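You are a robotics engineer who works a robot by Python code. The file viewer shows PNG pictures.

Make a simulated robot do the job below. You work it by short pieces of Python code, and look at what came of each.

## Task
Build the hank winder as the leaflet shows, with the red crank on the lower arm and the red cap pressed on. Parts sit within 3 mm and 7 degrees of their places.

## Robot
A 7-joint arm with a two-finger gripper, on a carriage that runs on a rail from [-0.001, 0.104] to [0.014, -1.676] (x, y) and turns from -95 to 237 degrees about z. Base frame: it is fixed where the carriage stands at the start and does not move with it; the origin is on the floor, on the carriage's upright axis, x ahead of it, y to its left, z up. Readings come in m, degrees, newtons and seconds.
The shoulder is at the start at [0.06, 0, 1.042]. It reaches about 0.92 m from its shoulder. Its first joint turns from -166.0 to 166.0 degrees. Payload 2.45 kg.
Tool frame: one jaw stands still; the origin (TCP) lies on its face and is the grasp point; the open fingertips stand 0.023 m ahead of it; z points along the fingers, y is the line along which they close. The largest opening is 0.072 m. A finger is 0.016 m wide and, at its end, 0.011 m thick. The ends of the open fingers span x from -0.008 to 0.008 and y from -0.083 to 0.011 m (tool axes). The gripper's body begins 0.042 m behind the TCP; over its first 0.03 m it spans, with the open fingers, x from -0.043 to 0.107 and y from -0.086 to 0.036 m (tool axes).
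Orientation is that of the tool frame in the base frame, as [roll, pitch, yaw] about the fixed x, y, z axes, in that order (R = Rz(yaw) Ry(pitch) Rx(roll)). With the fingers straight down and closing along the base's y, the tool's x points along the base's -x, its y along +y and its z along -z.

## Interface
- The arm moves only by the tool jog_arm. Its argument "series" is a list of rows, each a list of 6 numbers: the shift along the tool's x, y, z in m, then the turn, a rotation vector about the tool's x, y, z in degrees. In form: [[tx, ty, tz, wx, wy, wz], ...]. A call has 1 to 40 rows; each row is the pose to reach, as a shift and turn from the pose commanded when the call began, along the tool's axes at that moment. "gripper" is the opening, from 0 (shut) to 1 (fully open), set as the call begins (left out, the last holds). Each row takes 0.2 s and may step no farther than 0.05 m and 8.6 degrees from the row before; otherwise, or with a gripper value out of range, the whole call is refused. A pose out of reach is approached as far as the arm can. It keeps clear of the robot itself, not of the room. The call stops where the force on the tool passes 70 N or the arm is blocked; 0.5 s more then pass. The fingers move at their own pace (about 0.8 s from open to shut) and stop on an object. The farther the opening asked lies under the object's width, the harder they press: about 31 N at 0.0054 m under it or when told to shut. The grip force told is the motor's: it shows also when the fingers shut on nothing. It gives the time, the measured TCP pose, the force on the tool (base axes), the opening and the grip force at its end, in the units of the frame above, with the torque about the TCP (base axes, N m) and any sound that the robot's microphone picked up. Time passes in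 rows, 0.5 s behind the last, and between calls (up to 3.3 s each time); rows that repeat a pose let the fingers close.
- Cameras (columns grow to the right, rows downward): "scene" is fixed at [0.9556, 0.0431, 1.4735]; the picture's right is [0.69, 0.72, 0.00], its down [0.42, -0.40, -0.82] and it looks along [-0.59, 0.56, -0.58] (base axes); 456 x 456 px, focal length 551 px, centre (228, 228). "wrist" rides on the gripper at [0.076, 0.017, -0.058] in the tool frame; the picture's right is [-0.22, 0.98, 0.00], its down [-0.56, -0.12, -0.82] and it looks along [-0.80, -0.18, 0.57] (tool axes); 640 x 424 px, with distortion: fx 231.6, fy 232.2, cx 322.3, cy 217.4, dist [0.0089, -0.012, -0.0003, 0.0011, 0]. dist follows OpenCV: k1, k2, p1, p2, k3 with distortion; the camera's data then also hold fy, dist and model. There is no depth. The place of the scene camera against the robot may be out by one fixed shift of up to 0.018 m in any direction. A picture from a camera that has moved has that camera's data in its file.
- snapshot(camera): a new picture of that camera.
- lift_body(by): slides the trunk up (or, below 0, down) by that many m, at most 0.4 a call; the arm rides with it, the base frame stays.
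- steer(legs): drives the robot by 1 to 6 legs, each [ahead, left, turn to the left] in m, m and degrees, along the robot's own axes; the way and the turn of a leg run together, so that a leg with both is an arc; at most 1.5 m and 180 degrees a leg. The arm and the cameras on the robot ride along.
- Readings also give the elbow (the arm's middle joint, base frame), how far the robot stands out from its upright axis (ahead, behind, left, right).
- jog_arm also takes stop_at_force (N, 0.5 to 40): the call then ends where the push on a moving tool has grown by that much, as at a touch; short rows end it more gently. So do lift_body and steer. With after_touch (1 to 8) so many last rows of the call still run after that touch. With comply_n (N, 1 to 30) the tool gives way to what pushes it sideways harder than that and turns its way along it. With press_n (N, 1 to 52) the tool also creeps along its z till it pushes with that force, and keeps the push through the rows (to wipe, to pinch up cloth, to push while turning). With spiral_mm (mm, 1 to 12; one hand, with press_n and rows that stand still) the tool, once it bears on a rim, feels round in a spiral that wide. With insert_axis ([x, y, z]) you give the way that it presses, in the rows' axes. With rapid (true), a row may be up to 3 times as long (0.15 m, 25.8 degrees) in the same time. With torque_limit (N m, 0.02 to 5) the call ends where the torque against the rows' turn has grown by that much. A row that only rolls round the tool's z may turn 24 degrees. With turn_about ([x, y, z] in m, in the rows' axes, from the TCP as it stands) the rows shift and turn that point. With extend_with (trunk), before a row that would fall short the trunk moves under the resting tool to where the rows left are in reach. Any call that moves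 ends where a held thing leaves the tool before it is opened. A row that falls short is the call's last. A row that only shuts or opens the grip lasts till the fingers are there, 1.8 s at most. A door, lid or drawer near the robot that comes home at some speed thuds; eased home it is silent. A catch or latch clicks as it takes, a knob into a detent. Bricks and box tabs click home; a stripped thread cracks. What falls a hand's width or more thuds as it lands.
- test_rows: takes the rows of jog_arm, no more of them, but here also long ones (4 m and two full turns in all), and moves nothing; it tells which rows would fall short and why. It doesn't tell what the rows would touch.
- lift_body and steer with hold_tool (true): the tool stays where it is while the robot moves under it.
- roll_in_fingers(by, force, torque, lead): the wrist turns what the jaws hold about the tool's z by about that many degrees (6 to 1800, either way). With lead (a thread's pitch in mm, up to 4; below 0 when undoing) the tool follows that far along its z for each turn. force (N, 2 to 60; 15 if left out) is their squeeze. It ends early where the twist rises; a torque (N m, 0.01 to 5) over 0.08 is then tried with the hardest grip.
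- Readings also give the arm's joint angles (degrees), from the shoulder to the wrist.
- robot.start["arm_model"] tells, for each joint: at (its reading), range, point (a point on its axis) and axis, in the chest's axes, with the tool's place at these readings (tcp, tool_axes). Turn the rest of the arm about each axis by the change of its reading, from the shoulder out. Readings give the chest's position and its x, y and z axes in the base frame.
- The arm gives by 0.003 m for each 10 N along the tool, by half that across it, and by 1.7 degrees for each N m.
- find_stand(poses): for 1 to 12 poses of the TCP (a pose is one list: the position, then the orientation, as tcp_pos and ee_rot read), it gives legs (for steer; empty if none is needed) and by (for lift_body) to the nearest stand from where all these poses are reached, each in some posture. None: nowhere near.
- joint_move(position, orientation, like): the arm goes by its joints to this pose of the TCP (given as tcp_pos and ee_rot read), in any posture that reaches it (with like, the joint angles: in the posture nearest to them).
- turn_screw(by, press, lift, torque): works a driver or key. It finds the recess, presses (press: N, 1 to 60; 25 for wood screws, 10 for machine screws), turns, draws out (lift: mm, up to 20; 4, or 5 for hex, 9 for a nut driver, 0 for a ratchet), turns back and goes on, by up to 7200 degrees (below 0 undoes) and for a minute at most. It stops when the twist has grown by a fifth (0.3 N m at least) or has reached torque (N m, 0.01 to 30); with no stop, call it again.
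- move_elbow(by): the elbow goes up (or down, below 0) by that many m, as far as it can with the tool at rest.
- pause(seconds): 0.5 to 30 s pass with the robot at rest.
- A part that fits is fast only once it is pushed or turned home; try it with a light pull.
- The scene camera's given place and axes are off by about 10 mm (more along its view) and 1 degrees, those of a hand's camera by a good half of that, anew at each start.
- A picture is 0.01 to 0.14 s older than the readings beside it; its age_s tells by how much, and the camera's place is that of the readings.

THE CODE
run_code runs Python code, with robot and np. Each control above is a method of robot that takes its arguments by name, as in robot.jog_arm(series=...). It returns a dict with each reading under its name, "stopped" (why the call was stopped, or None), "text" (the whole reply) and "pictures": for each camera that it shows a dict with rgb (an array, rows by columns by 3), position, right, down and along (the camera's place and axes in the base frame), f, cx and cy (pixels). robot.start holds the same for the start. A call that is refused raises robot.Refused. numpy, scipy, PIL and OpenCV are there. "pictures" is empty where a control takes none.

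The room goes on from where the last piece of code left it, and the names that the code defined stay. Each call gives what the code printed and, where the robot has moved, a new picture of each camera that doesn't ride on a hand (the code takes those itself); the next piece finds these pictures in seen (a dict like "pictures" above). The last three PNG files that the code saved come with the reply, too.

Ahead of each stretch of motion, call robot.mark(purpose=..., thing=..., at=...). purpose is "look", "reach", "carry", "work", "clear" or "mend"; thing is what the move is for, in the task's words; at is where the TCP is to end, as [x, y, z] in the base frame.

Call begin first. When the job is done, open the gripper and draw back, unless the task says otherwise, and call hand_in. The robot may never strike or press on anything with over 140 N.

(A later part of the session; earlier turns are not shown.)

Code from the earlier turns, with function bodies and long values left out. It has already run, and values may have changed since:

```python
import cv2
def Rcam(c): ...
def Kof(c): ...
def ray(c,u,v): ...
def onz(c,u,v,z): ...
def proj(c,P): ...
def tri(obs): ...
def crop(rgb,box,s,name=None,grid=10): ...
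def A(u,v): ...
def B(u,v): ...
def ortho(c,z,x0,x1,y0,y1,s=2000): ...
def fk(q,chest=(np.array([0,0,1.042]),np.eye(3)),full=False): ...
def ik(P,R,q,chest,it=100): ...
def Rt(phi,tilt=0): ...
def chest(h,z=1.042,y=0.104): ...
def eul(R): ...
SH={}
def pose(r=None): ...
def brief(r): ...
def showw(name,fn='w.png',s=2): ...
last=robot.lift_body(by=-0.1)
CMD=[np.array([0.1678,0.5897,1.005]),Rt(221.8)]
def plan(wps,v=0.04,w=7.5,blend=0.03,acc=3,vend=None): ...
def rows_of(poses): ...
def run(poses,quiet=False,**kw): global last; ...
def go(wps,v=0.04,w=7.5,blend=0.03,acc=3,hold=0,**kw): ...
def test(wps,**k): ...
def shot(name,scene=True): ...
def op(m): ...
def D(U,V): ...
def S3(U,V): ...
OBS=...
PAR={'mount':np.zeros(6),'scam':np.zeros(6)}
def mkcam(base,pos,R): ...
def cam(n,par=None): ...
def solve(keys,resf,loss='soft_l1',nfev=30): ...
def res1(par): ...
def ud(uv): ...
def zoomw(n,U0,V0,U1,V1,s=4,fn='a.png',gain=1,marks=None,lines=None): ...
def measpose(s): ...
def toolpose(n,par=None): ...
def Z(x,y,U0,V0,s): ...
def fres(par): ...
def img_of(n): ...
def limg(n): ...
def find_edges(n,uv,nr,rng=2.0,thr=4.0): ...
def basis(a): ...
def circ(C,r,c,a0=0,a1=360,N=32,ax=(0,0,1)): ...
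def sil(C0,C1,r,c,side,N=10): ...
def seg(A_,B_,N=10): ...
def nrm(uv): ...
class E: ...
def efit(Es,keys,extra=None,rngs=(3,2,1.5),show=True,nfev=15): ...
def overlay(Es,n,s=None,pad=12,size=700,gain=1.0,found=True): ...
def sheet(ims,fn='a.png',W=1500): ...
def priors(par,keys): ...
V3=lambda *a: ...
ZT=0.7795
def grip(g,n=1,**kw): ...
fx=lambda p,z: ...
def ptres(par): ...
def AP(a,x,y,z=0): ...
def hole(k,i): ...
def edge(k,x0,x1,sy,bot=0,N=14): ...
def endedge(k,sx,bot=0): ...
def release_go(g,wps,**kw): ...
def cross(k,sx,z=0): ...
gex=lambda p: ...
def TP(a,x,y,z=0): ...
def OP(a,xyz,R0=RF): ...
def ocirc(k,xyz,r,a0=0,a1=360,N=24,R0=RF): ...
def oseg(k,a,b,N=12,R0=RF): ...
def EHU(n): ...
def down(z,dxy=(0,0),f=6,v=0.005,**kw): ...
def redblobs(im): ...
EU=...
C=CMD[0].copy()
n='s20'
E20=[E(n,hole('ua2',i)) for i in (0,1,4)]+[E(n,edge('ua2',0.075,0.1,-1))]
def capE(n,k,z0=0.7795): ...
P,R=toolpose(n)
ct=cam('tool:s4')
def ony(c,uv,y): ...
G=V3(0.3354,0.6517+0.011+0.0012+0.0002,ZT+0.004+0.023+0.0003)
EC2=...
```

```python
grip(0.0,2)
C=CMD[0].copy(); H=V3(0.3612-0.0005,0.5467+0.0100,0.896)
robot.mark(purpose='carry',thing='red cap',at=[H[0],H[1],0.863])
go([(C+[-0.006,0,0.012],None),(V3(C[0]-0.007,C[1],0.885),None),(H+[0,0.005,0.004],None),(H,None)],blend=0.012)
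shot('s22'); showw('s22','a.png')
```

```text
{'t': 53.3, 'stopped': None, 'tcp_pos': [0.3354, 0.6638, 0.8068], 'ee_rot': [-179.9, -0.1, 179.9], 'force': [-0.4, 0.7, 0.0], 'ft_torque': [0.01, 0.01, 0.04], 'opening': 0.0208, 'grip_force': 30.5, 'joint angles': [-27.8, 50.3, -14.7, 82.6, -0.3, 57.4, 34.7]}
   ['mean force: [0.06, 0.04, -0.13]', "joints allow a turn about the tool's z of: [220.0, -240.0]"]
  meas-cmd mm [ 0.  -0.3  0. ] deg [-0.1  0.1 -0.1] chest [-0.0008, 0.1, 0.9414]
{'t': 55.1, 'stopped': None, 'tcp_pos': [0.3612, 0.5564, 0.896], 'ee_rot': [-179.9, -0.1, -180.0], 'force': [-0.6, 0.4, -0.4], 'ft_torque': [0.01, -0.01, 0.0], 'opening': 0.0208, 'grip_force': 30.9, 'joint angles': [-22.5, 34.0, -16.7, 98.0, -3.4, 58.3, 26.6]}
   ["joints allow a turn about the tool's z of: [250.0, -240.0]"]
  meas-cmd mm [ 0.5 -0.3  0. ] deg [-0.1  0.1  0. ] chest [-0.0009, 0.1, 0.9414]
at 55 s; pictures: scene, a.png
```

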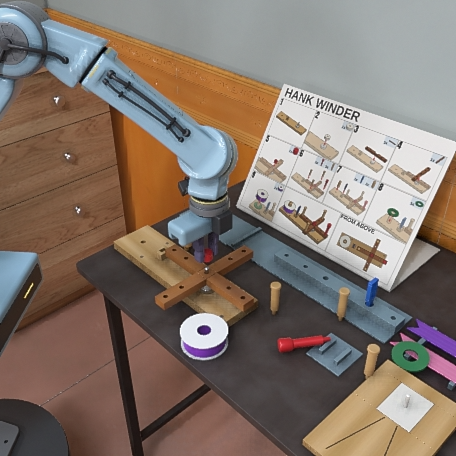

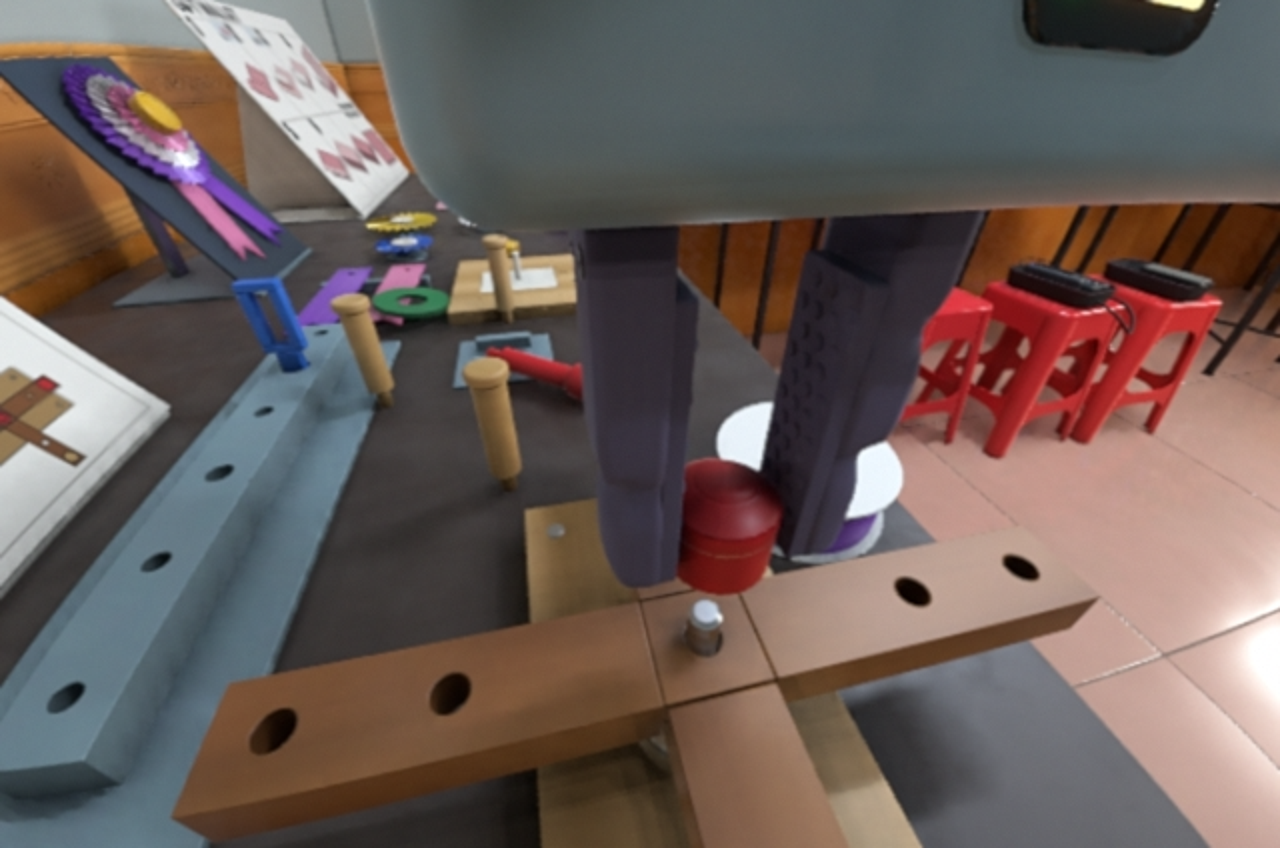

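```python
n='s22'; PAR['d_s22']=np.zeros(6)
OBS[n]=dict(R1=D(66,697),R2=D(156,561),SCb=D(556,530),bc=D(525,509),p1t=D(486,369),p2t=D(351,301))
PAR['rh']=V3(0.0044)
def hole(k,i):
    def f(p,c):
        d=p['ad']; x=[-d[5],-d[4],0,d[4],d[5]][i]; z=-d[2]/2 if (i==2 and k.startswith('la')) else 0
        return circ(AP(p[k],x,0,z),p['rc'][0] if i==2 else p['rh'][0],c,N=20)
    return f
PAR['pt']=V3(0.3612,0.5467,0.846,0.00276)
E22=[E(n,hole('ua2',i)) for i in (0,1,3,4)]+[E(n,edge('ua2',0.02,0.105,-1)),E(n,edge('ua2',-0.1,-0.05,-1)),E(n,endedge('ua2',1))]
E22p=[E(n,lambda p,c:circ(p['pt'][:3],p['pt'][3],c,120,240,10),rng=2)]+[E(n,lambda p,c:circ(p['pt'][:3]-[0,0,0.0013],0.004,c,-100,100,14),rng=2)]
efit(E22+E22p+E20+EU,['d_s22','d_s20','d_s19','ua2','rh','pt'],extra=lambda p:np.r_[ptres(p),(p['pt'][3]-0.00276)/0.0001,(p['pt'][2]-p['ua2'][2]-0.011)/0.0004],rngs=(3,2))
PAR['hc']=V3(-0.0005,-0.0104,0.0125,0.011)
nt='tool:s22'; k='hc'
EHc=[E(nt,lambda p,c:circ(p[k][:3],p[k][3],c,130,215,14),sig=1),E(nt,lambda p,c:circ(p[k][:3],p[k][3],c,-40,70,14),sig=0.7,thr=2),E(nt,lambda p,c:circ(V3(*p[k][:2],p[k][2]+0.0148),p[k][3],c,-60,60,14))]
efit(EHc,['hc'],extra=lambda p:np.r_[(p['hc'][2]-0.0125)/0.0004,(p['hc'][3]-0.011)/0.0001],rngs=(3,2))
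P,R=toolpose(n); print('cap',P+R@PAR['hc'][:3],'pin',PAR['pt'],'est-cmd',P-CMD[0],'pin in tool',R.T@(PAR['pt'][:3]-P))
sheet([overlay(EHc,nt,size=500,gain=1.5),overlay(E22p,n,size=500,gain=1.2),overlay(E22,n,size=1400)],'b.png')
```

```text
px rms {'s19': 0.89, 's20': 0.14, 'scene:s19': 0.3, 's22': 0.31}
d_s22 [ 0.1   0.69 -0.39  1.29 -0.99  1.55] +- [0.24 0.25 0.22 1.17 1.77 1.22]
d_s20 [ 0.23 -0.18 -0.95  0.36  0.75  1.3 ] +- [0.27 0.22 0.32 0.97 2.   1.44]
d_s19 [ 0.11  0.02 -0.45  0.83 -0.84  0.57] +- [0.19 0.22 0.29 2.25 2.29 1.62]
ua2 [ 360.86  546.18  834.63 1568.98] +- [0.2  0.19 0.23 1.26]
rh [4.49] +- [0.04]
pt [361.37 546.49 845.64   2.78] +- [0.31 0.28 0.46 0.09]
px rms {'tool:s22': 0.6}
hc [ -0.88 -10.2   12.24  11.07] +- [0.34 0.25 0.42 0.1 ]
cap [0.3619 0.5469 0.883 ] pin [0.3614 0.5465 0.8456 0.0028] est-cmd [ 0.0003  0.0004 -0.0008] pin in tool [-0.0004 -0.0106  0.0496]
at 55 s; pictures: b.png
```

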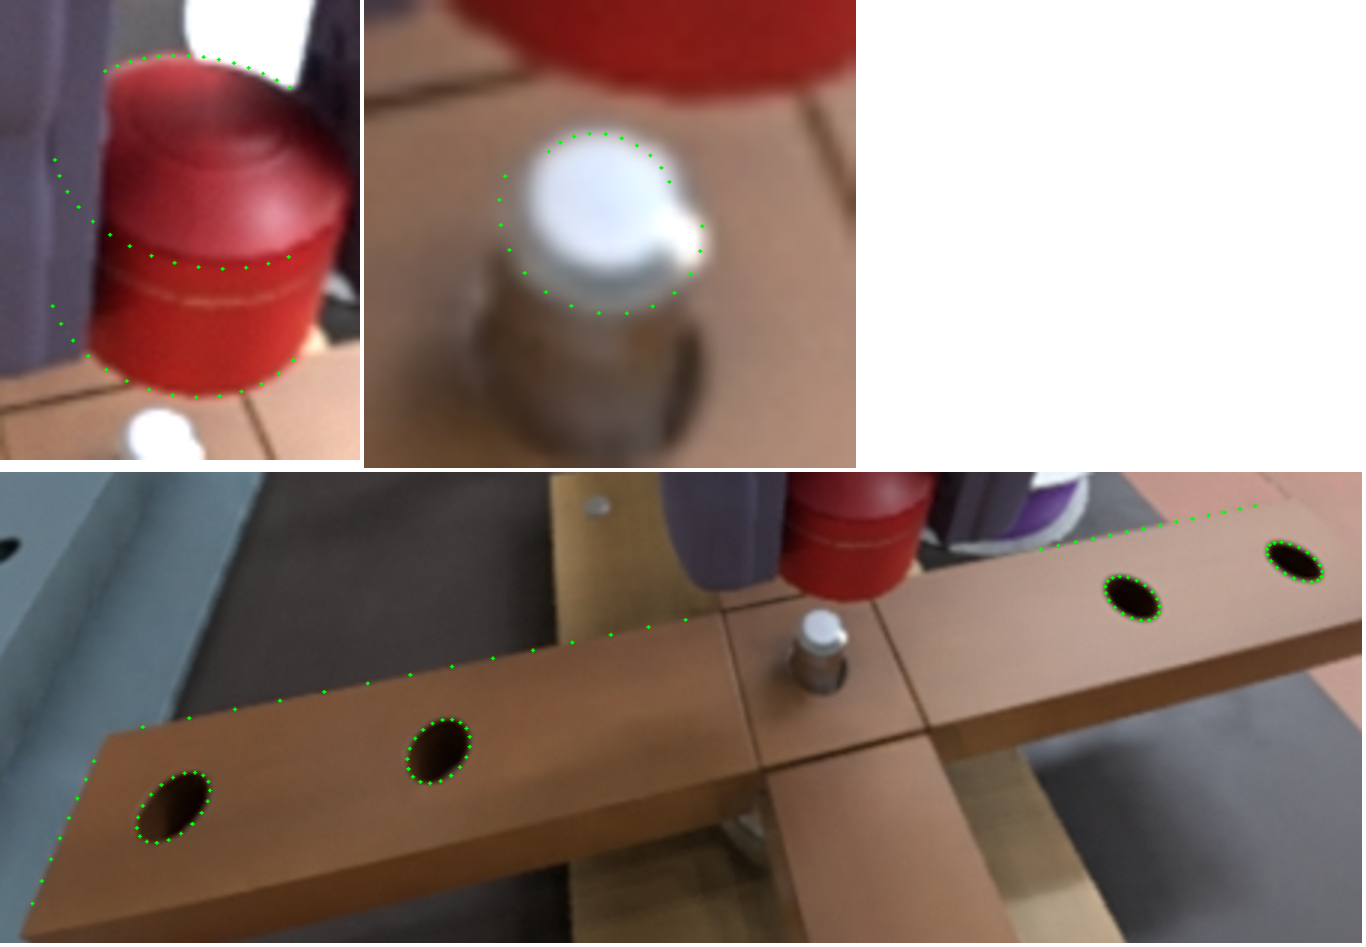

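```python
down(0.8605,(-0.0005,-0.0004),f=8,v=0.004)
shot('s23'); showw('s23','a.png')
```

```text
{'t': 57.2, 'stopped': None, 'tcp_pos': [0.3599, 0.5561, 0.8625], 'ee_rot': [-179.9, 0.1, -180.0], 'force': [0.0, 0.4, 6.8], 'ft_torque': [-0.19, 0.04, 0.01], 'opening': 0.0208, 'grip_force': 31.4, 'joint angles': [-22.0, 36.9, -15.9, 99.5, -0.8, 53.2, 27.4]}
   ["joints allow a turn about the tool's z of: [250.0, -240.0]", 'heard: snap']
  meas-cmd mm [-0.3 -0.2  2. ] deg [-0.1 -0.1 -0. ] chest [-0.0011, 0.0998, 0.9416]
at 57 s; pictures: scene, a.png
```

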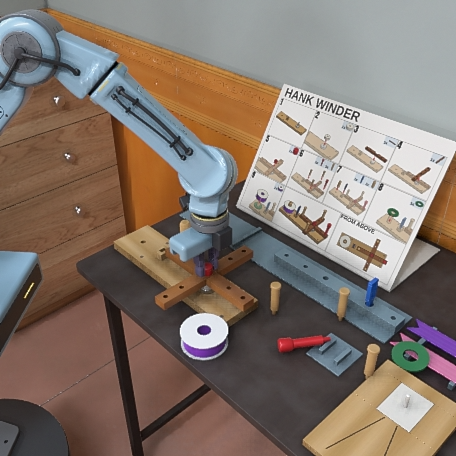

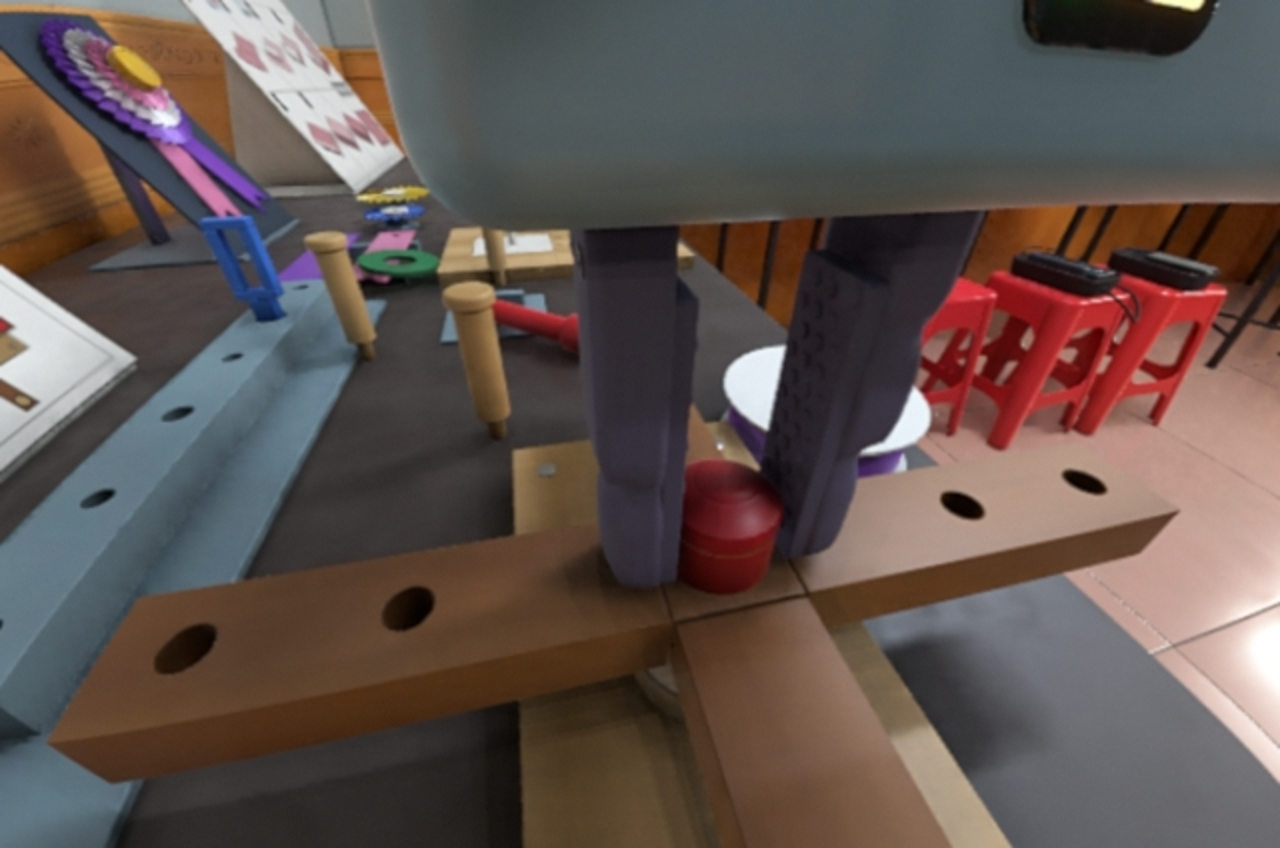

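```python
robot.mark(purpose='work',thing='red cap',at=[CMD[0][0],CMD[0][1],0.862])
C=CMD[0].copy()
go([(C+[0,0,-0.003],None)],v=0.0015,acc=1,hold=2)
shot('s24')
go([(C+[0,0,0.0028],None)],v=0.002,acc=1,hold=2)
shot('s25')
for n in ['s23','s24','s25']:
    PAR['tu']=np.r_[0,-0.0106,0.027,0,0,np.pi/2]; nt='tool:'+n
    c=cam(nt)
    if np.linalg.norm(proj(c,OP(PAR['tu'],(0.06,0,0)))[0]-D(408,608))>30: PAR['tu'][5]*=-1
    EE=[E(nt,ocirc('tu',(x,0,0),0.0045)) for x in (-0.096,-0.06,0.06,0.096)]
    efit(EE,['tu'],extra=lambda p:p['tu'][3:5]/0.005,rngs=(4,2))
```

```text
{'t': 58.3, 'stopped': None, 'tcp_pos': [0.3598, 0.5562, 0.8625], 'ee_rot': [-179.8, 0.2, -179.9], 'force': [-1.3, 0.0, 12.1], 'ft_torque': [-0.14, -0.04, 0.0], 'opening': 0.0208, 'grip_force': 30.7, 'joint angles': [-22.1, 36.9, -16.0, 99.5, -0.9, 53.1, 27.6]}
   ['mean force: [-1.08, -0.03, 11.94]', "joints allow a turn about the tool's z of: [250.0, -240.0]"]
  meas-cmd mm [-0.4 -0.1  5. ] deg [-0.2 -0.2  0.1] chest [-0.0012, 0.0997, 0.9414]
{'t': 59.4, 'stopped': None, 'tcp_pos': [0.3608, 0.5566, 0.8632], 'ee_rot': [-179.8, 0.1, -179.9], 'force': [-0.9, 0.3, 1.2], 'ft_torque': [-0.15, -0.04, 0.01], 'opening': 0.0208, 'grip_force': 30.9, 'joint angles': [-22.1, 36.8, -16.0, 99.5, -1.0, 53.4, 27.5]}
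   ['mean force: [-0.38, 0.59, 1.58]', "joints allow a turn about the tool's z of: [250.0, -240.0]"]
  meas-cmd mm [ 0.6  0.3 -0.1] deg [-0.2 -0.1  0.1] chest [-0.0009, 0.1, 0.9413]
px rms {'tool:s23': 0.17}
tu [    0.04   -10.61    27.14    -0.04    -0.29 -1567.19] +- [0.06 0.1  0.06 3.57 3.53 1.03]
px rms {'tool:s24': 0.19}
tu [   -0.     -10.6     27.27    -1.69    -1.19 -1565.75] +- [0.06 0.1  0.06 3.77 3.7  1.04]
px rms {'tool:s25': 0.17}
tu [   -0.34   -10.59    28.07    -1.78    -1.27 -1565.51] +- [0.06 0.1  0.06 3.8  3.73 1.05]
at 59 s; pictures: scene
```

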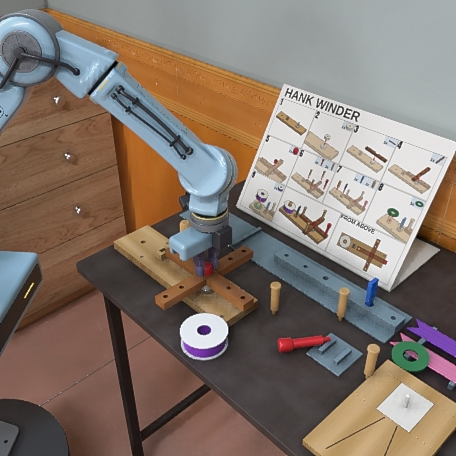

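```python
go([(CMD[0]+[0,0,0.0022],None)],v=0.0012,acc=1,hold=2)
shot('s26'); nt='tool:s26'
EE=[E(nt,ocirc('tu',(x,0,0),0.0045)) for x in (-0.096,-0.06,0.06,0.096)]
efit(EE,['tu'],extra=lambda p:p['tu'][3:5]/0.005,rngs=(4,2))
```

```text
{'t': 60.3, 'stopped': None, 'tcp_pos': [0.3608, 0.5566, 0.8633], 'ee_rot': [-179.8, 0.0, -179.9], 'force': [0.2, 1.0, -5.8], 'ft_torque': [-0.06, -0.05, 0.0], 'opening': 0.0208, 'grip_force': 30.5, 'joint angles': [-22.1, 36.7, -16.0, 99.6, -0.9, 53.4, 27.5]}
   ['mean force: [-0.56, -0.12, -4.99]', "joints allow a turn about the tool's z of: [250.0, -240.0]"]
  meas-cmd mm [ 0.6  0.3 -2.2] deg [-0.2 -0.   0.1] chest [-0.0007, 0.1002, 0.9413]
px rms {'tool:s26': 0.17}
tu [   -0.37   -10.59    28.07    -2.11    -1.69 -1565.33] +- [0.06 0.1  0.06 3.92 3.84 1.05]
at 60 s; pictures: scene
```

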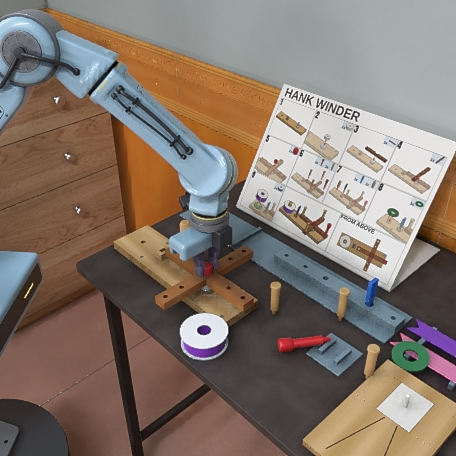

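```python
def boxlines(lo,hi):
    import itertools
    c=np.array(list(itertools.product(*zip(lo,hi))))
    return [(c[i],c[j]) for i in range(8) for j in range(i) if (c[i]!=c[j]).sum()==1]
def drawtool(n,boxes,s=5,pad=60):
    P,R=toolpose(n); c=cam('scene:'+n); u=proj(c,P+R@V3(0,0,-0.07))[0]
    x0,y0=np.maximum(u-pad,0).astype(int); x1,y1=np.minimum(u+pad,456).astype(int)
    a=np.array(crop(SH[n]['s']['rgb'],(x0,y0,x1,y1),s))
    for lo,hi,col in boxes:
        for p_,q_ in boxlines(lo,hi):
            uv=((proj(c,[P+R@p_,P+R@q_])-[x0,y0]+.5)*s-.5).round().astype(int); cv2.line(a,tuple(map(int,uv[0])),tuple(map(int,uv[1])),col,1,cv2.LINE_AA)
    return a
BX=[([-0.043,-0.086,-0.072],[0.107,0.036,-0.042],(255,0,0)),([-0.025,-0.086,-0.075],[0.025,0.025,-0.042],(0,255,0))]
sheet([drawtool(n,BX) for n in ['s2','s4','s15','s22']],W=1300)
```

```text
at 60 s; pictures: a.png
```

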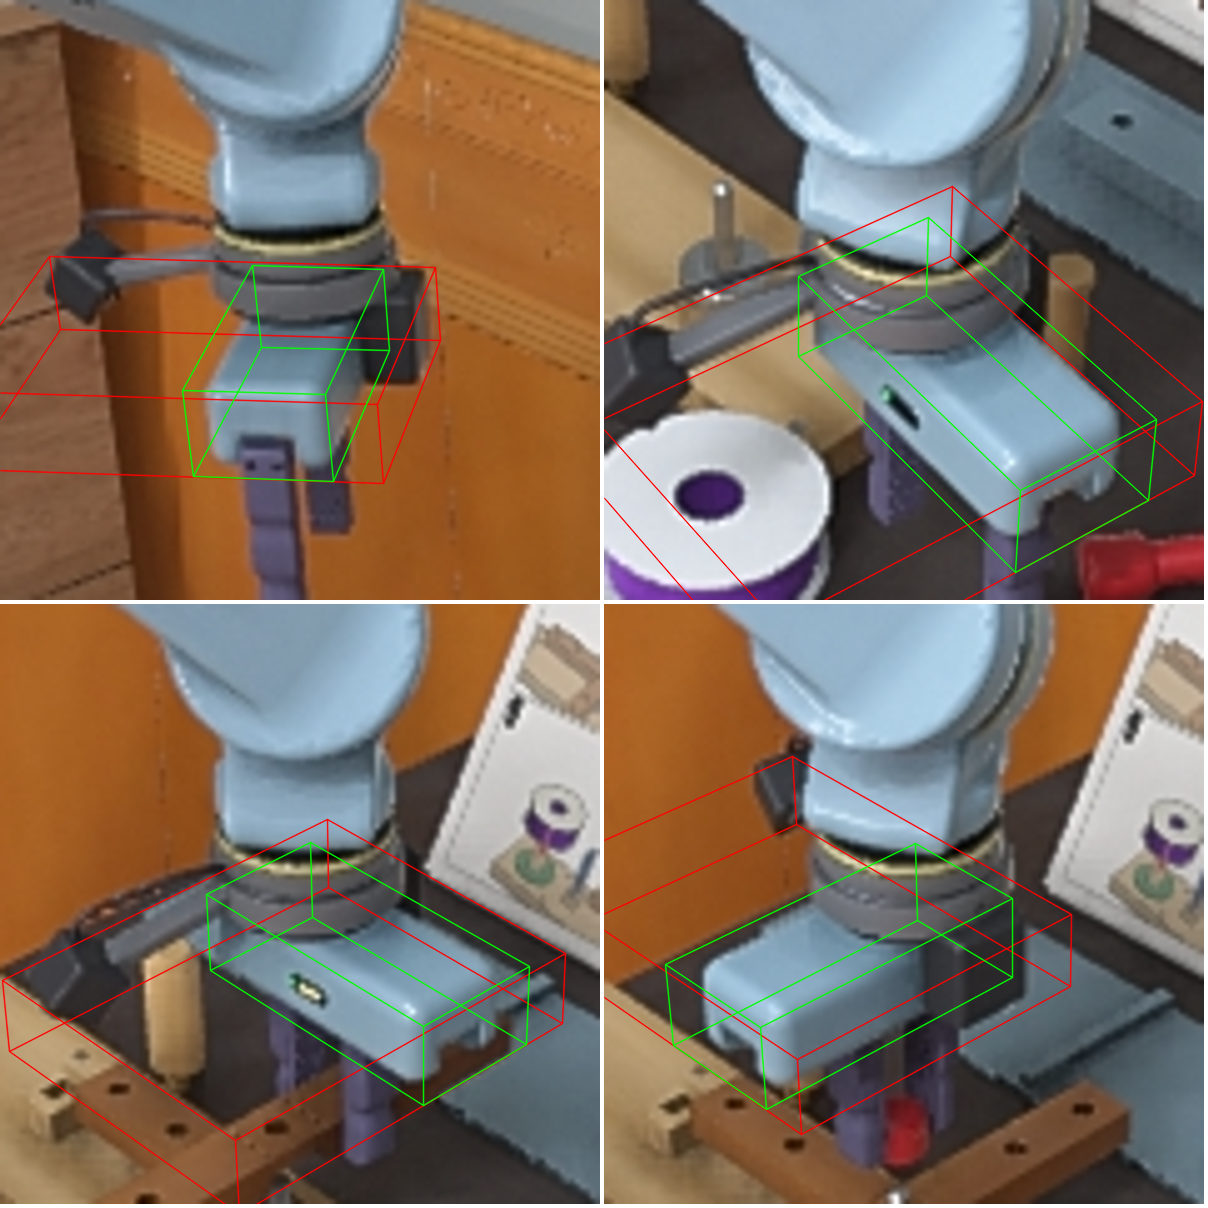

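```python
# peg dims: pin r, pin len, body r, head r, head thickness, total
PAR['pd']=V3(0.004,0.01,0.0075,0.0095,0.005,0.07)
for k,s in (('g1','p1t'),('g2','p2t'),('g3','p3t')): PAR[k]=PAR[s][:2].copy()
def pegE(n,k,full=True,sides=(1,-1)):
    f=lambda p,z:V3(p[k][0],p[k][1],ZT+z)
    o=[E(n,lambda p,c,s=s:sil(f(p,0.016),f(p,0.058),p['pd'][2],c,s)) for s in sides]
    if full:
        o+=[E(n,lambda p,c:circ(f(p,p['pd'][5]),p['pd'][3],c,100,260,12),sig=1,rng=2),E(n,lambda p,c:circ(f(p,p['pd'][1]),p['pd'][2],c,-80,80,12),sig=1,rng=2,thr=2)]
        o+=[E(n,lambda p,c,s=s:sil(f(p,0.002),f(p,0.007),p['pd'][0],c,s,4),rng=2,thr=2) for s in sides]
    return o
EG=[]
for n in ['s3','s4','s7','s11','s15','s16','s19','s22']: EG+=pegE(n,'g1')
for n in ['s3','s7','s11','s15','s22','scene']: EG+=pegE(n,'g2',False)
for n in ['s4','start','scene']: EG+=pegE(n,'g3',False)
efit(EG,['g1','g2','g3','pd'],extra=lambda p:(p['pd'][4]-0.005)/0.001)
sheet([overlay([e for e in EG if e.n==n][:6],n,size=600,gain=1.3) for n in ['s4','s16','s19','s22']])
print('crank tip',tri([(cam('scene'),*B(543,592)),(cam('s4'),*D(726,345)),(cam('s22'),*D(487,352)),(cam('s15'),*D(1198,460))]))
print('crank head',tri([(cam('scene'),*B(236,632)),(cam('start'),440+(1199-470+.5)/6-.5,(1139-1005+.5)/6-.5),(cam('s2'),*D(871,414))]))
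```

```text
px rms {'s7': 0.36, 's19': 0.38, 'start': 0.56, 'scene': 0.65, 's22': 0.33, 's4': 0.37, 's16': 0.57, 's11': 0.31, 's3': 0.3, 's15': 0.44}
g1 [484.23 600.83] +- [0.06 0.04]
g2 [576.62 676.28] +- [0.28 0.14]
g3 [688.53 601.07] +- [0.18 0.18]
pd [ 4.   13.29  7.53  8.75  5.   69.93] +- [0.1  0.18 0.03 0.35 1.   0.21]
crank tip (array([0.6027, 0.6124, 0.7966]), [0.0003, 0.0003, 0.0007, 0.0006])
crank head (array([0.5506, 0.5426, 0.7929]), [0.0016, 0.0009, 0.0018])
at 60 s; pictures: a.png
```

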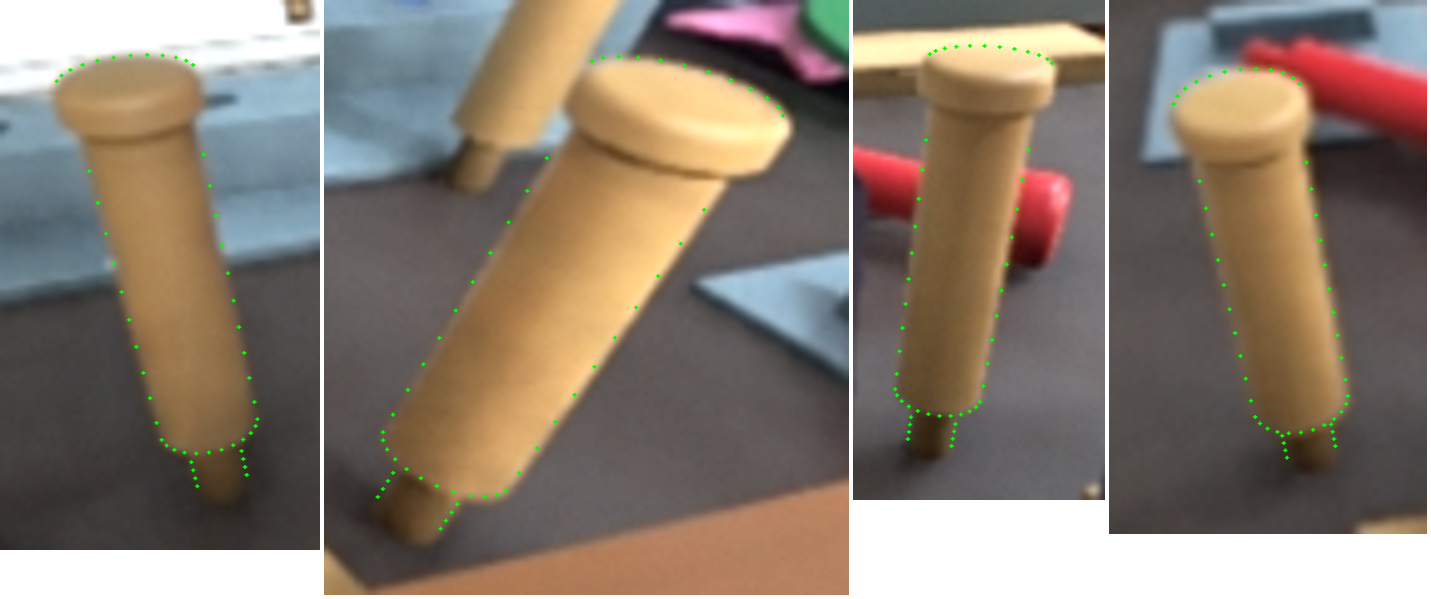

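```python
robot.mark(purpose='reach',thing='wooden peg',at=[0.4842,0.611,0.847])
C=CMD[0].copy(); R=Rt(180)
G=V3(*PAR['g1'],0)+R[:,1]*(0.0093+0.003)
release_go(op(0.034),[(C+[0,0.003,0.008],None),(C+[0.005,0.005,0.035],None),(V3(G[0]-0.01,G[1],0.897),R),(V3(G[0],G[1],0.882),R)],blend=0.015)
shot('s27'); showw('s27','a.png')
```

```text
{'t': 63.0, 'stopped': None, 'tcp_pos': [0.4841, 0.6129, 0.8808], 'ee_rot': [-179.8, 0.0, -179.9], 'force': [-0.1, 0.2, 0.1], 'ft_torque': [0.0, -0.03, -0.02], 'opening': 0.0335, 'grip_force': 0.2, 'joint angles': [-12.8, 51.5, -15.5, 65.3, -8.5, 76.9, 17.4]}
   ["joints allow a turn about the tool's z of: [230.0, -210.0]"]
  meas-cmd mm [-0.1 -0.2 -1.2] deg [-0.2 -0.   0.1] chest [-0.0009, 0.1, 0.9414]
at 63 s; pictures: scene, a.png
```

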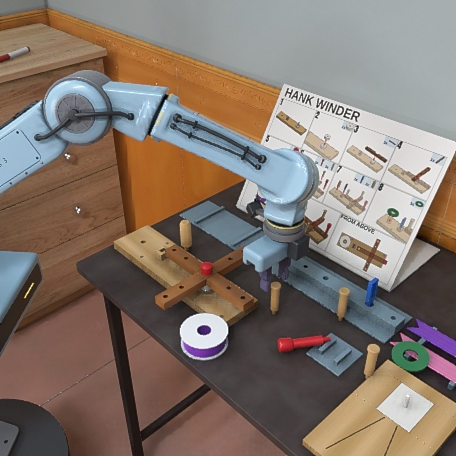

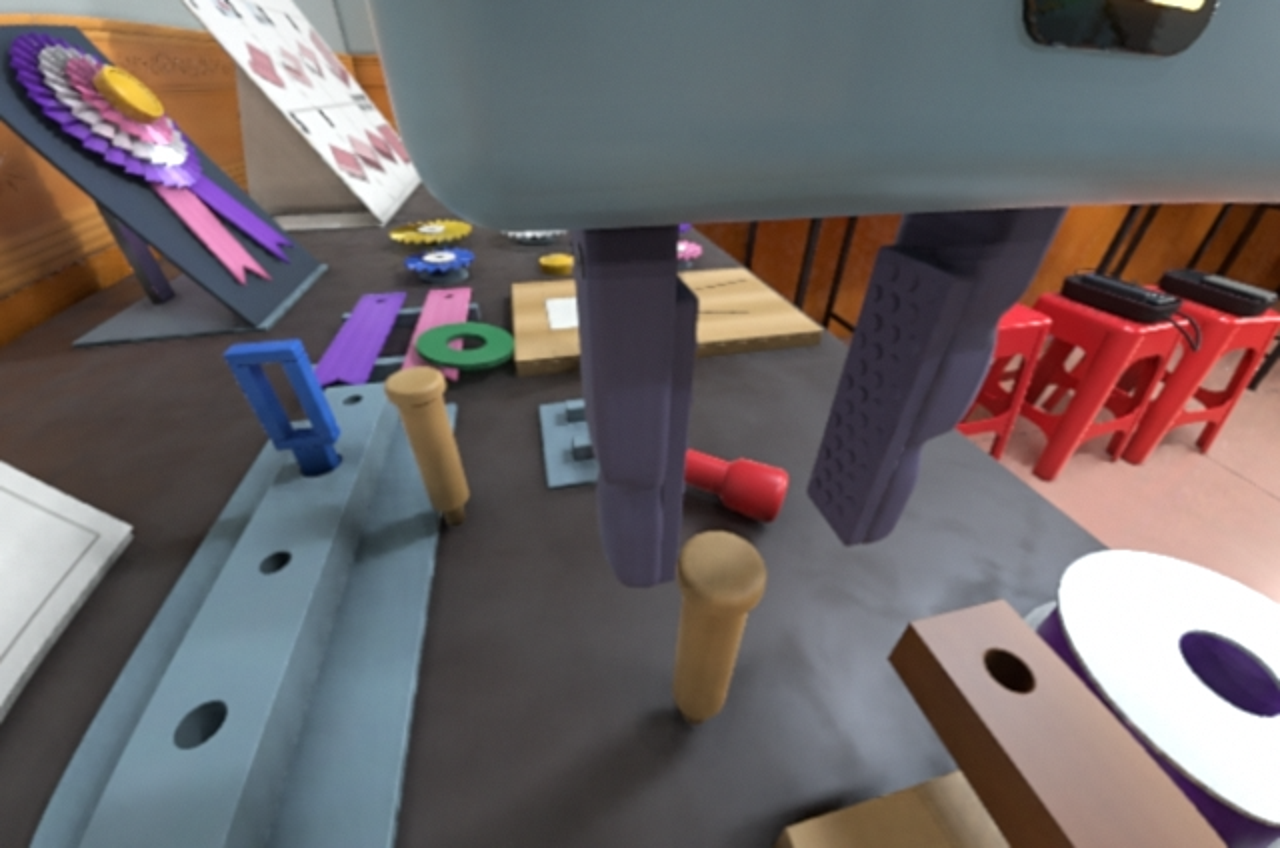

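```python
n='s27'; PAR['d_s27']=np.zeros(6); PAR['ph']=V3(0.0093,0.0645,0.068)
def headE(n,k,sides=(1,-1)):
    f=lambda p,z:V3(p[k][0],p[k][1],ZT+z)
    return [E(n,lambda p,c:circ(f(p,p['ph'][2]),p['ph'][0],c,95,265,16)),E(n,lambda p,c:circ(f(p,p['ph'][1]),p['ph'][0],c,-85,85,16),rng=2,thr=2)]
E27=pegE(n,'g1',False)+headE(n,'g1')+[E(n,lambda p,c:circ(V3(*p['g1'],ZT+p['pd'][1]),p['pd'][2],c,-80,80,12))]+pegE(n,'g2',False)
OBS[n]=dict(b2a=D(516,363),bc=D(785,826))
efit(E27+headE('s16','g1')+headE('s4','g1')+headE('s19','g1')+pegE('s16','g1',False)+pegE('s4','g1',False)+pegE('s19','g1',False),['d_s27','ph','g1'],extra=ptres,rngs=(3,2))
P,R=toolpose(n); print('head in tool',R.T@(V3(*PAR['g1'],ZT+0.0665)-P),'est-cmd',P-CMD[0])
sheet([overlay(E27[:5],n,size=700,gain=1.3)],'b.png')
```

```text
px rms {'s19': 0.65, 's4': 0.42, 's16': 0.36, 's27': 0.44}
d_s27 [ 0.15  0.25  0.96  0.89  0.18 -0.5 ] +- [0.2  0.16 0.28 1.7  1.71 1.27]
ph [ 9.19 65.16 69.67] +- [0.08 0.1  0.08]
g1 [484.26 600.67] +- [0.06 0.05]
head in tool [ 0.0003 -0.0123  0.0353] est-cmd [ 0.0004  0.     -0.0007]
at 63 s; pictures: b.png
```

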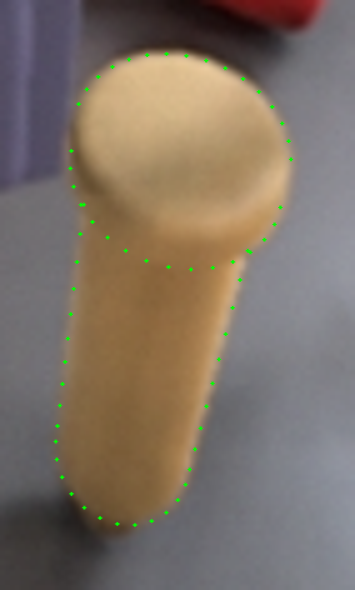

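```python
C=CMD[0].copy()
go([(C+[-0.0003,-0.0005,-0.018],None),(C+[-0.0003,-0.0025,-0.033],None)],v=0.012,blend=0.004,acc=2)
grip(0.0,2); shot('s28'); showw('s28','a.png')
```

```text
{'t': 64.3, 'stopped': None, 'tcp_pos': [0.4836, 0.611, 0.8487], 'ee_rot': [-179.8, 0.0, -179.9], 'force': [-0.6, -0.8, 0.0], 'ft_torque': [0.02, -0.02, -0.02], 'opening': 0.0335, 'grip_force': 0.1, 'joint angles': [-12.6, 53.2, -15.0, 67.5, -6.4, 71.9, 18.6]}
   ["joints allow a turn about the tool's z of: [230.0, -220.0]"]
  meas-cmd mm [-0.3  0.4 -0.3] deg [-0.2 -0.   0.1] chest [-0.0009, 0.1001, 0.9414]
{'t': 65.2, 'stopped': None, 'tcp_pos': [0.4836, 0.6106, 0.8488], 'ee_rot': [-179.8, 0.0, -179.9], 'force': [-0.3, -0.1, -0.4], 'ft_torque': [-0.03, 0.0, -0.02], 'opening': 0.0173, 'grip_force': 31.3, 'joint angles': [-12.6, 53.2, -15.0, 67.6, -6.4, 71.9, 18.6]}
   ['mean force: [0.04, 0.14, -0.05]', "joints allow a turn about the tool's z of: [230.0, -220.0]"]
  meas-cmd mm [-0.3 -0.  -0.2] deg [-0.2 -0.   0.1] chest [-0.0008, 0.1, 0.9414]
at 65 s; pictures: scene, a.png
```

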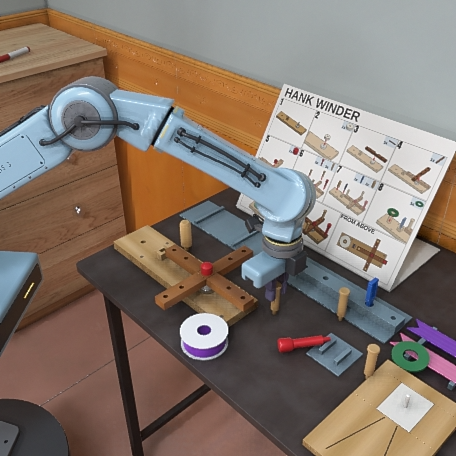

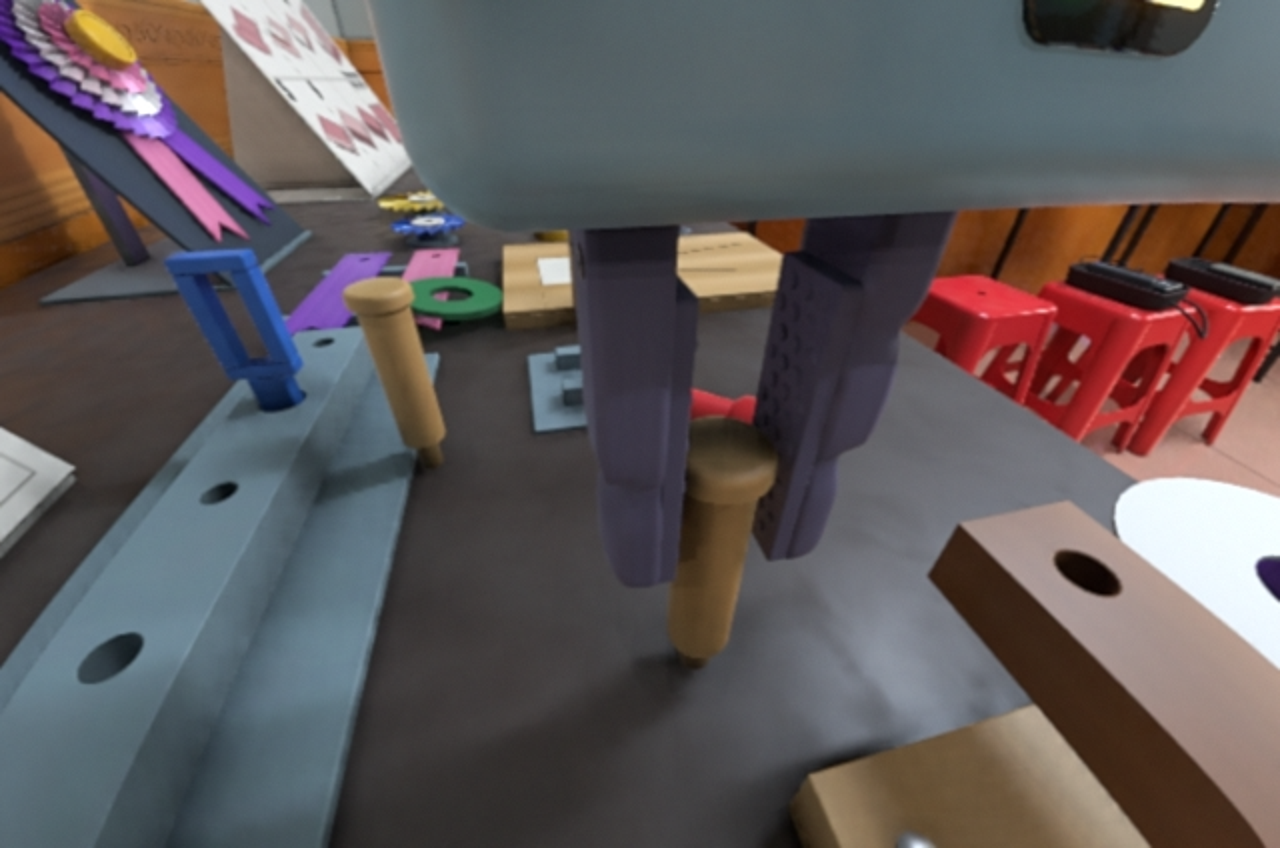

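```python
HP=AP(PAR['ua2'],0.096,0); H=V3(HP[0]+0.0003,HP[1]+0.0087,0.913)
robot.mark(purpose='carry',thing='wooden peg',at=[H[0],H[1],0.891])
C=CMD[0].copy()
go([(V3(C[0],C[1]+0.003,0.925),None),(H+[0.003,0,0.012],None),(H,None)],blend=0.025)
shot('s29'); showw('s29','a.png')
```

```text
{'t': 67.3, 'stopped': None, 'tcp_pos': [0.3592, 0.6517, 0.9123], 'ee_rot': [-179.8, 0.0, -180.0], 'force': [0.7, -0.7, 0.3], 'ft_torque': [0.05, -0.03, 0.01], 'opening': 0.0173, 'grip_force': 30.2, 'joint angles': [-25.5, 42.9, -16.0, 77.0, -8.1, 73.0, 29.2]}
   ["joints allow a turn about the tool's z of: [230.0, -230.0]"]
  meas-cmd mm [-2.1  0.8 -0.7] deg [-0.2  0.   0. ] chest [-0.0009, 0.1, 0.9414]
at 67 s; pictures: scene, a.png
```

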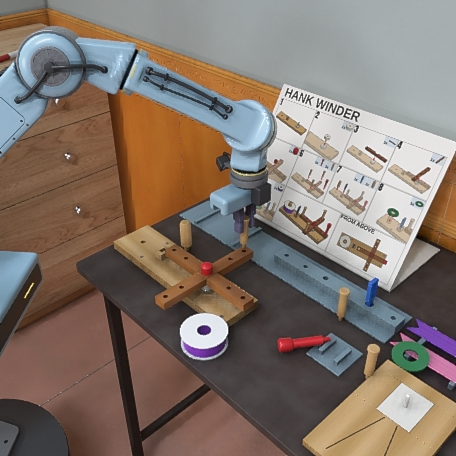

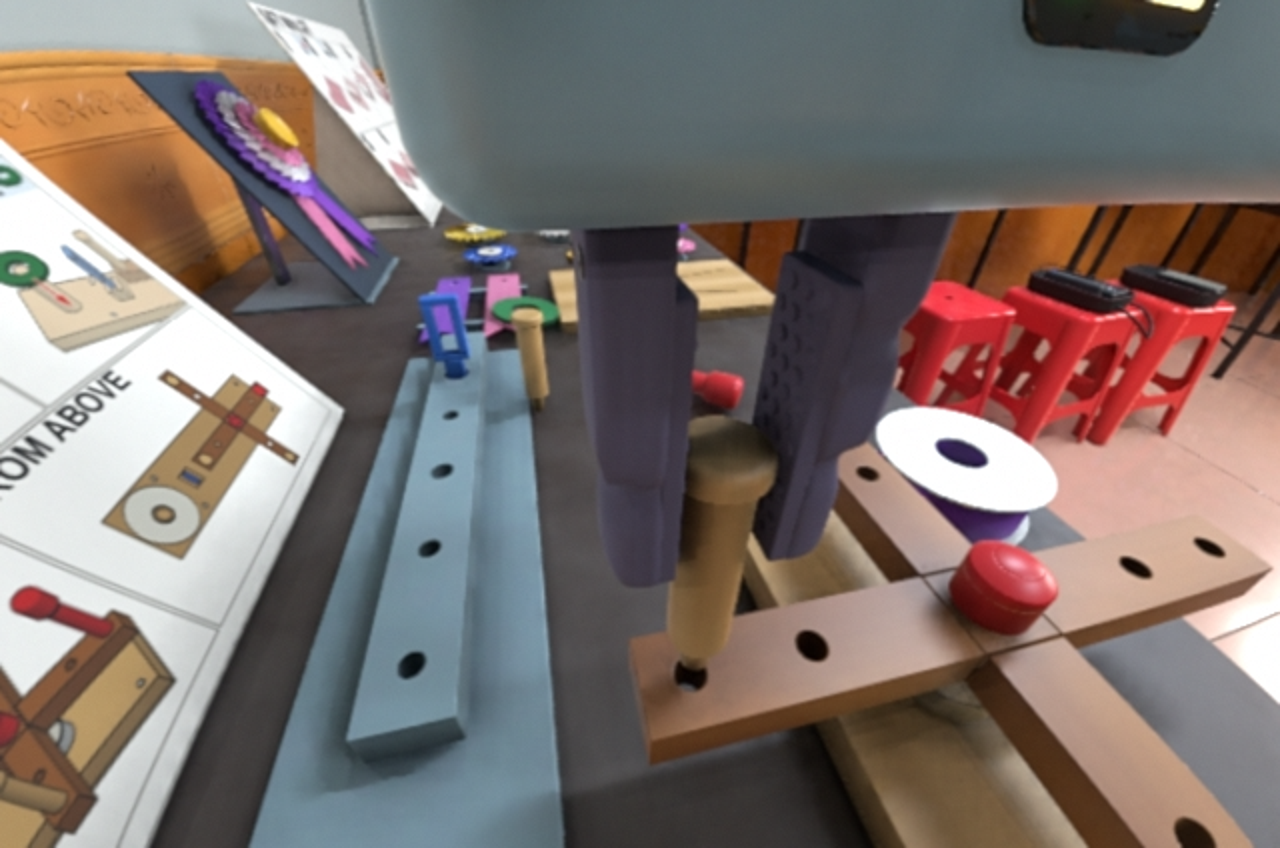

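```python
def axis_of(v,a0):
    e1,e2,a=basis(a0); d=a+v[3]*e1+v[4]*e2; return d/np.linalg.norm(d)
def rodE(n,k,a0,items,world=None):
    "items: ('sil',s0,s1,r,side) or ('arc',s,r,a0,a1); rod in the tool frame; n is 'tool:..' or, with world=shot name, a scene picture"
    def pt(p,s):
        a=axis_of(p[k],a0); X=p[k][:3]+s*a
        if world: P,R=toolpose(world,p); return P+R@X,R@a
        return X,a
    out=[]
    for it in items:
        kw=it[5] if len(it)>5 else {}
        if it[0]=='sil': out.append(E(n,lambda p,c,it=it:sil(pt(p,it[1])[0],pt(p,it[2])[0],it[3],c,it[4]),**kw))
        else: out.append(E(n,lambda p,c,it=it:circ(pt(p,it[1])[0],it[2],c,it[3],it[4],14,ax=pt(p,it[1])[1]),**kw))
    return out
def rotorE(n,up=(),lo=()):
    PAR.setdefault('la2',V3(0.3613,0.5467,0.835,0.0))
    o=[E(n,hole('ua2',i)) for i in up]
    for i in lo:
        x=[-0.096,-0.06,0,0.06,0.096][i]
        o.append(E(n,lambda p,c,x=x:circ(AP(p['ua2'],0,-x),p['rh'][0],c,N=20)))
    return o
n='s29'; PAR['d_s29']=np.zeros(6)
OBS[n]=dict(R1=D(412,664),R2=D(429,548),p2t=D(526,314))
ER=rotorE(n,(0,1,3,4),(3,4)[1:]+(1,))+[E(n,endedge('ua2',1)),E(n,edge('ua2',0.02,0.08,-1))]
u0=PAR['ua2'].copy()
efit(ER,['d_s29','ua2'],extra=lambda p:np.r_[ptres(p),(p['ua2'][:3]-u0[:3])/0.0003],rngs=(3,2))
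A0=V3(0,0,-1); PAR['hp']=V3(0,-0.0087,0.0693,0,0)
items=[('sil',0.016,0.036,0.0075,1),('sil',0.016,0.036,0.0075,-1),('arc',0.0133,0.0075,-80,80),('arc',0.0652,0.0092,-50,70,dict(rng=2,thr=2)),('arc',0.0697,0.0092,130,200)]
EHp=rodE('tool:'+n,'hp',A0,items)+rodE('tool:s28','hp',A0,items[2:3])
ESp=rodE('scene:'+n,'hp',A0,[('sil',0.018,0.034,0.0075,1),('sil',0.018,0.034,0.0075,-1)],world=n)
efit(EHp,['hp'],extra=lambda p:np.r_[(p['hp'][2]-0.0693)/0.0004,p['hp'][3:]/0.02],rngs=(3,2))
P,R=toolpose(n); print('tip',P+R@PAR['hp'][:3],'hole',AP(PAR['ua2'],0.096,0),'axis',R@axis_of(PAR['hp'],A0),'est-cmd',P-CMD[0])
sheet([overlay(EHp,'tool:'+n,size=600,gain=1.5,pad=18),overlay(ESp,'scene:'+n,size=500,gain=1.2),overlay(ER,n,size=1400)],'b.png')
```

```text
px rms {'s29': 0.36}
d_s29 [ 0.35 -0.53 -0.77 -0.79 -0.87 -0.36] +- [0.32 0.24 0.3  1.1  1.73 1.64]
ua2 [ 360.61  546.14  834.61 1568.77] +- [0.32 0.23 0.28 1.85]
px rms {'tool:s29': 0.58, 'tool:s28': 0.33}
hp [-0.44 -8.99 69.23 -1.24  3.03] +- [0.13 0.11 0.25 2.78 3.62]
tip [0.3616 0.642  0.8426] hole [0.3608 0.6421 0.8346] axis [-0.0011  0.0067  1.    ] est-cmd [-0.0001  0.0003 -0.0012]
at 67 s; pictures: b.png
```

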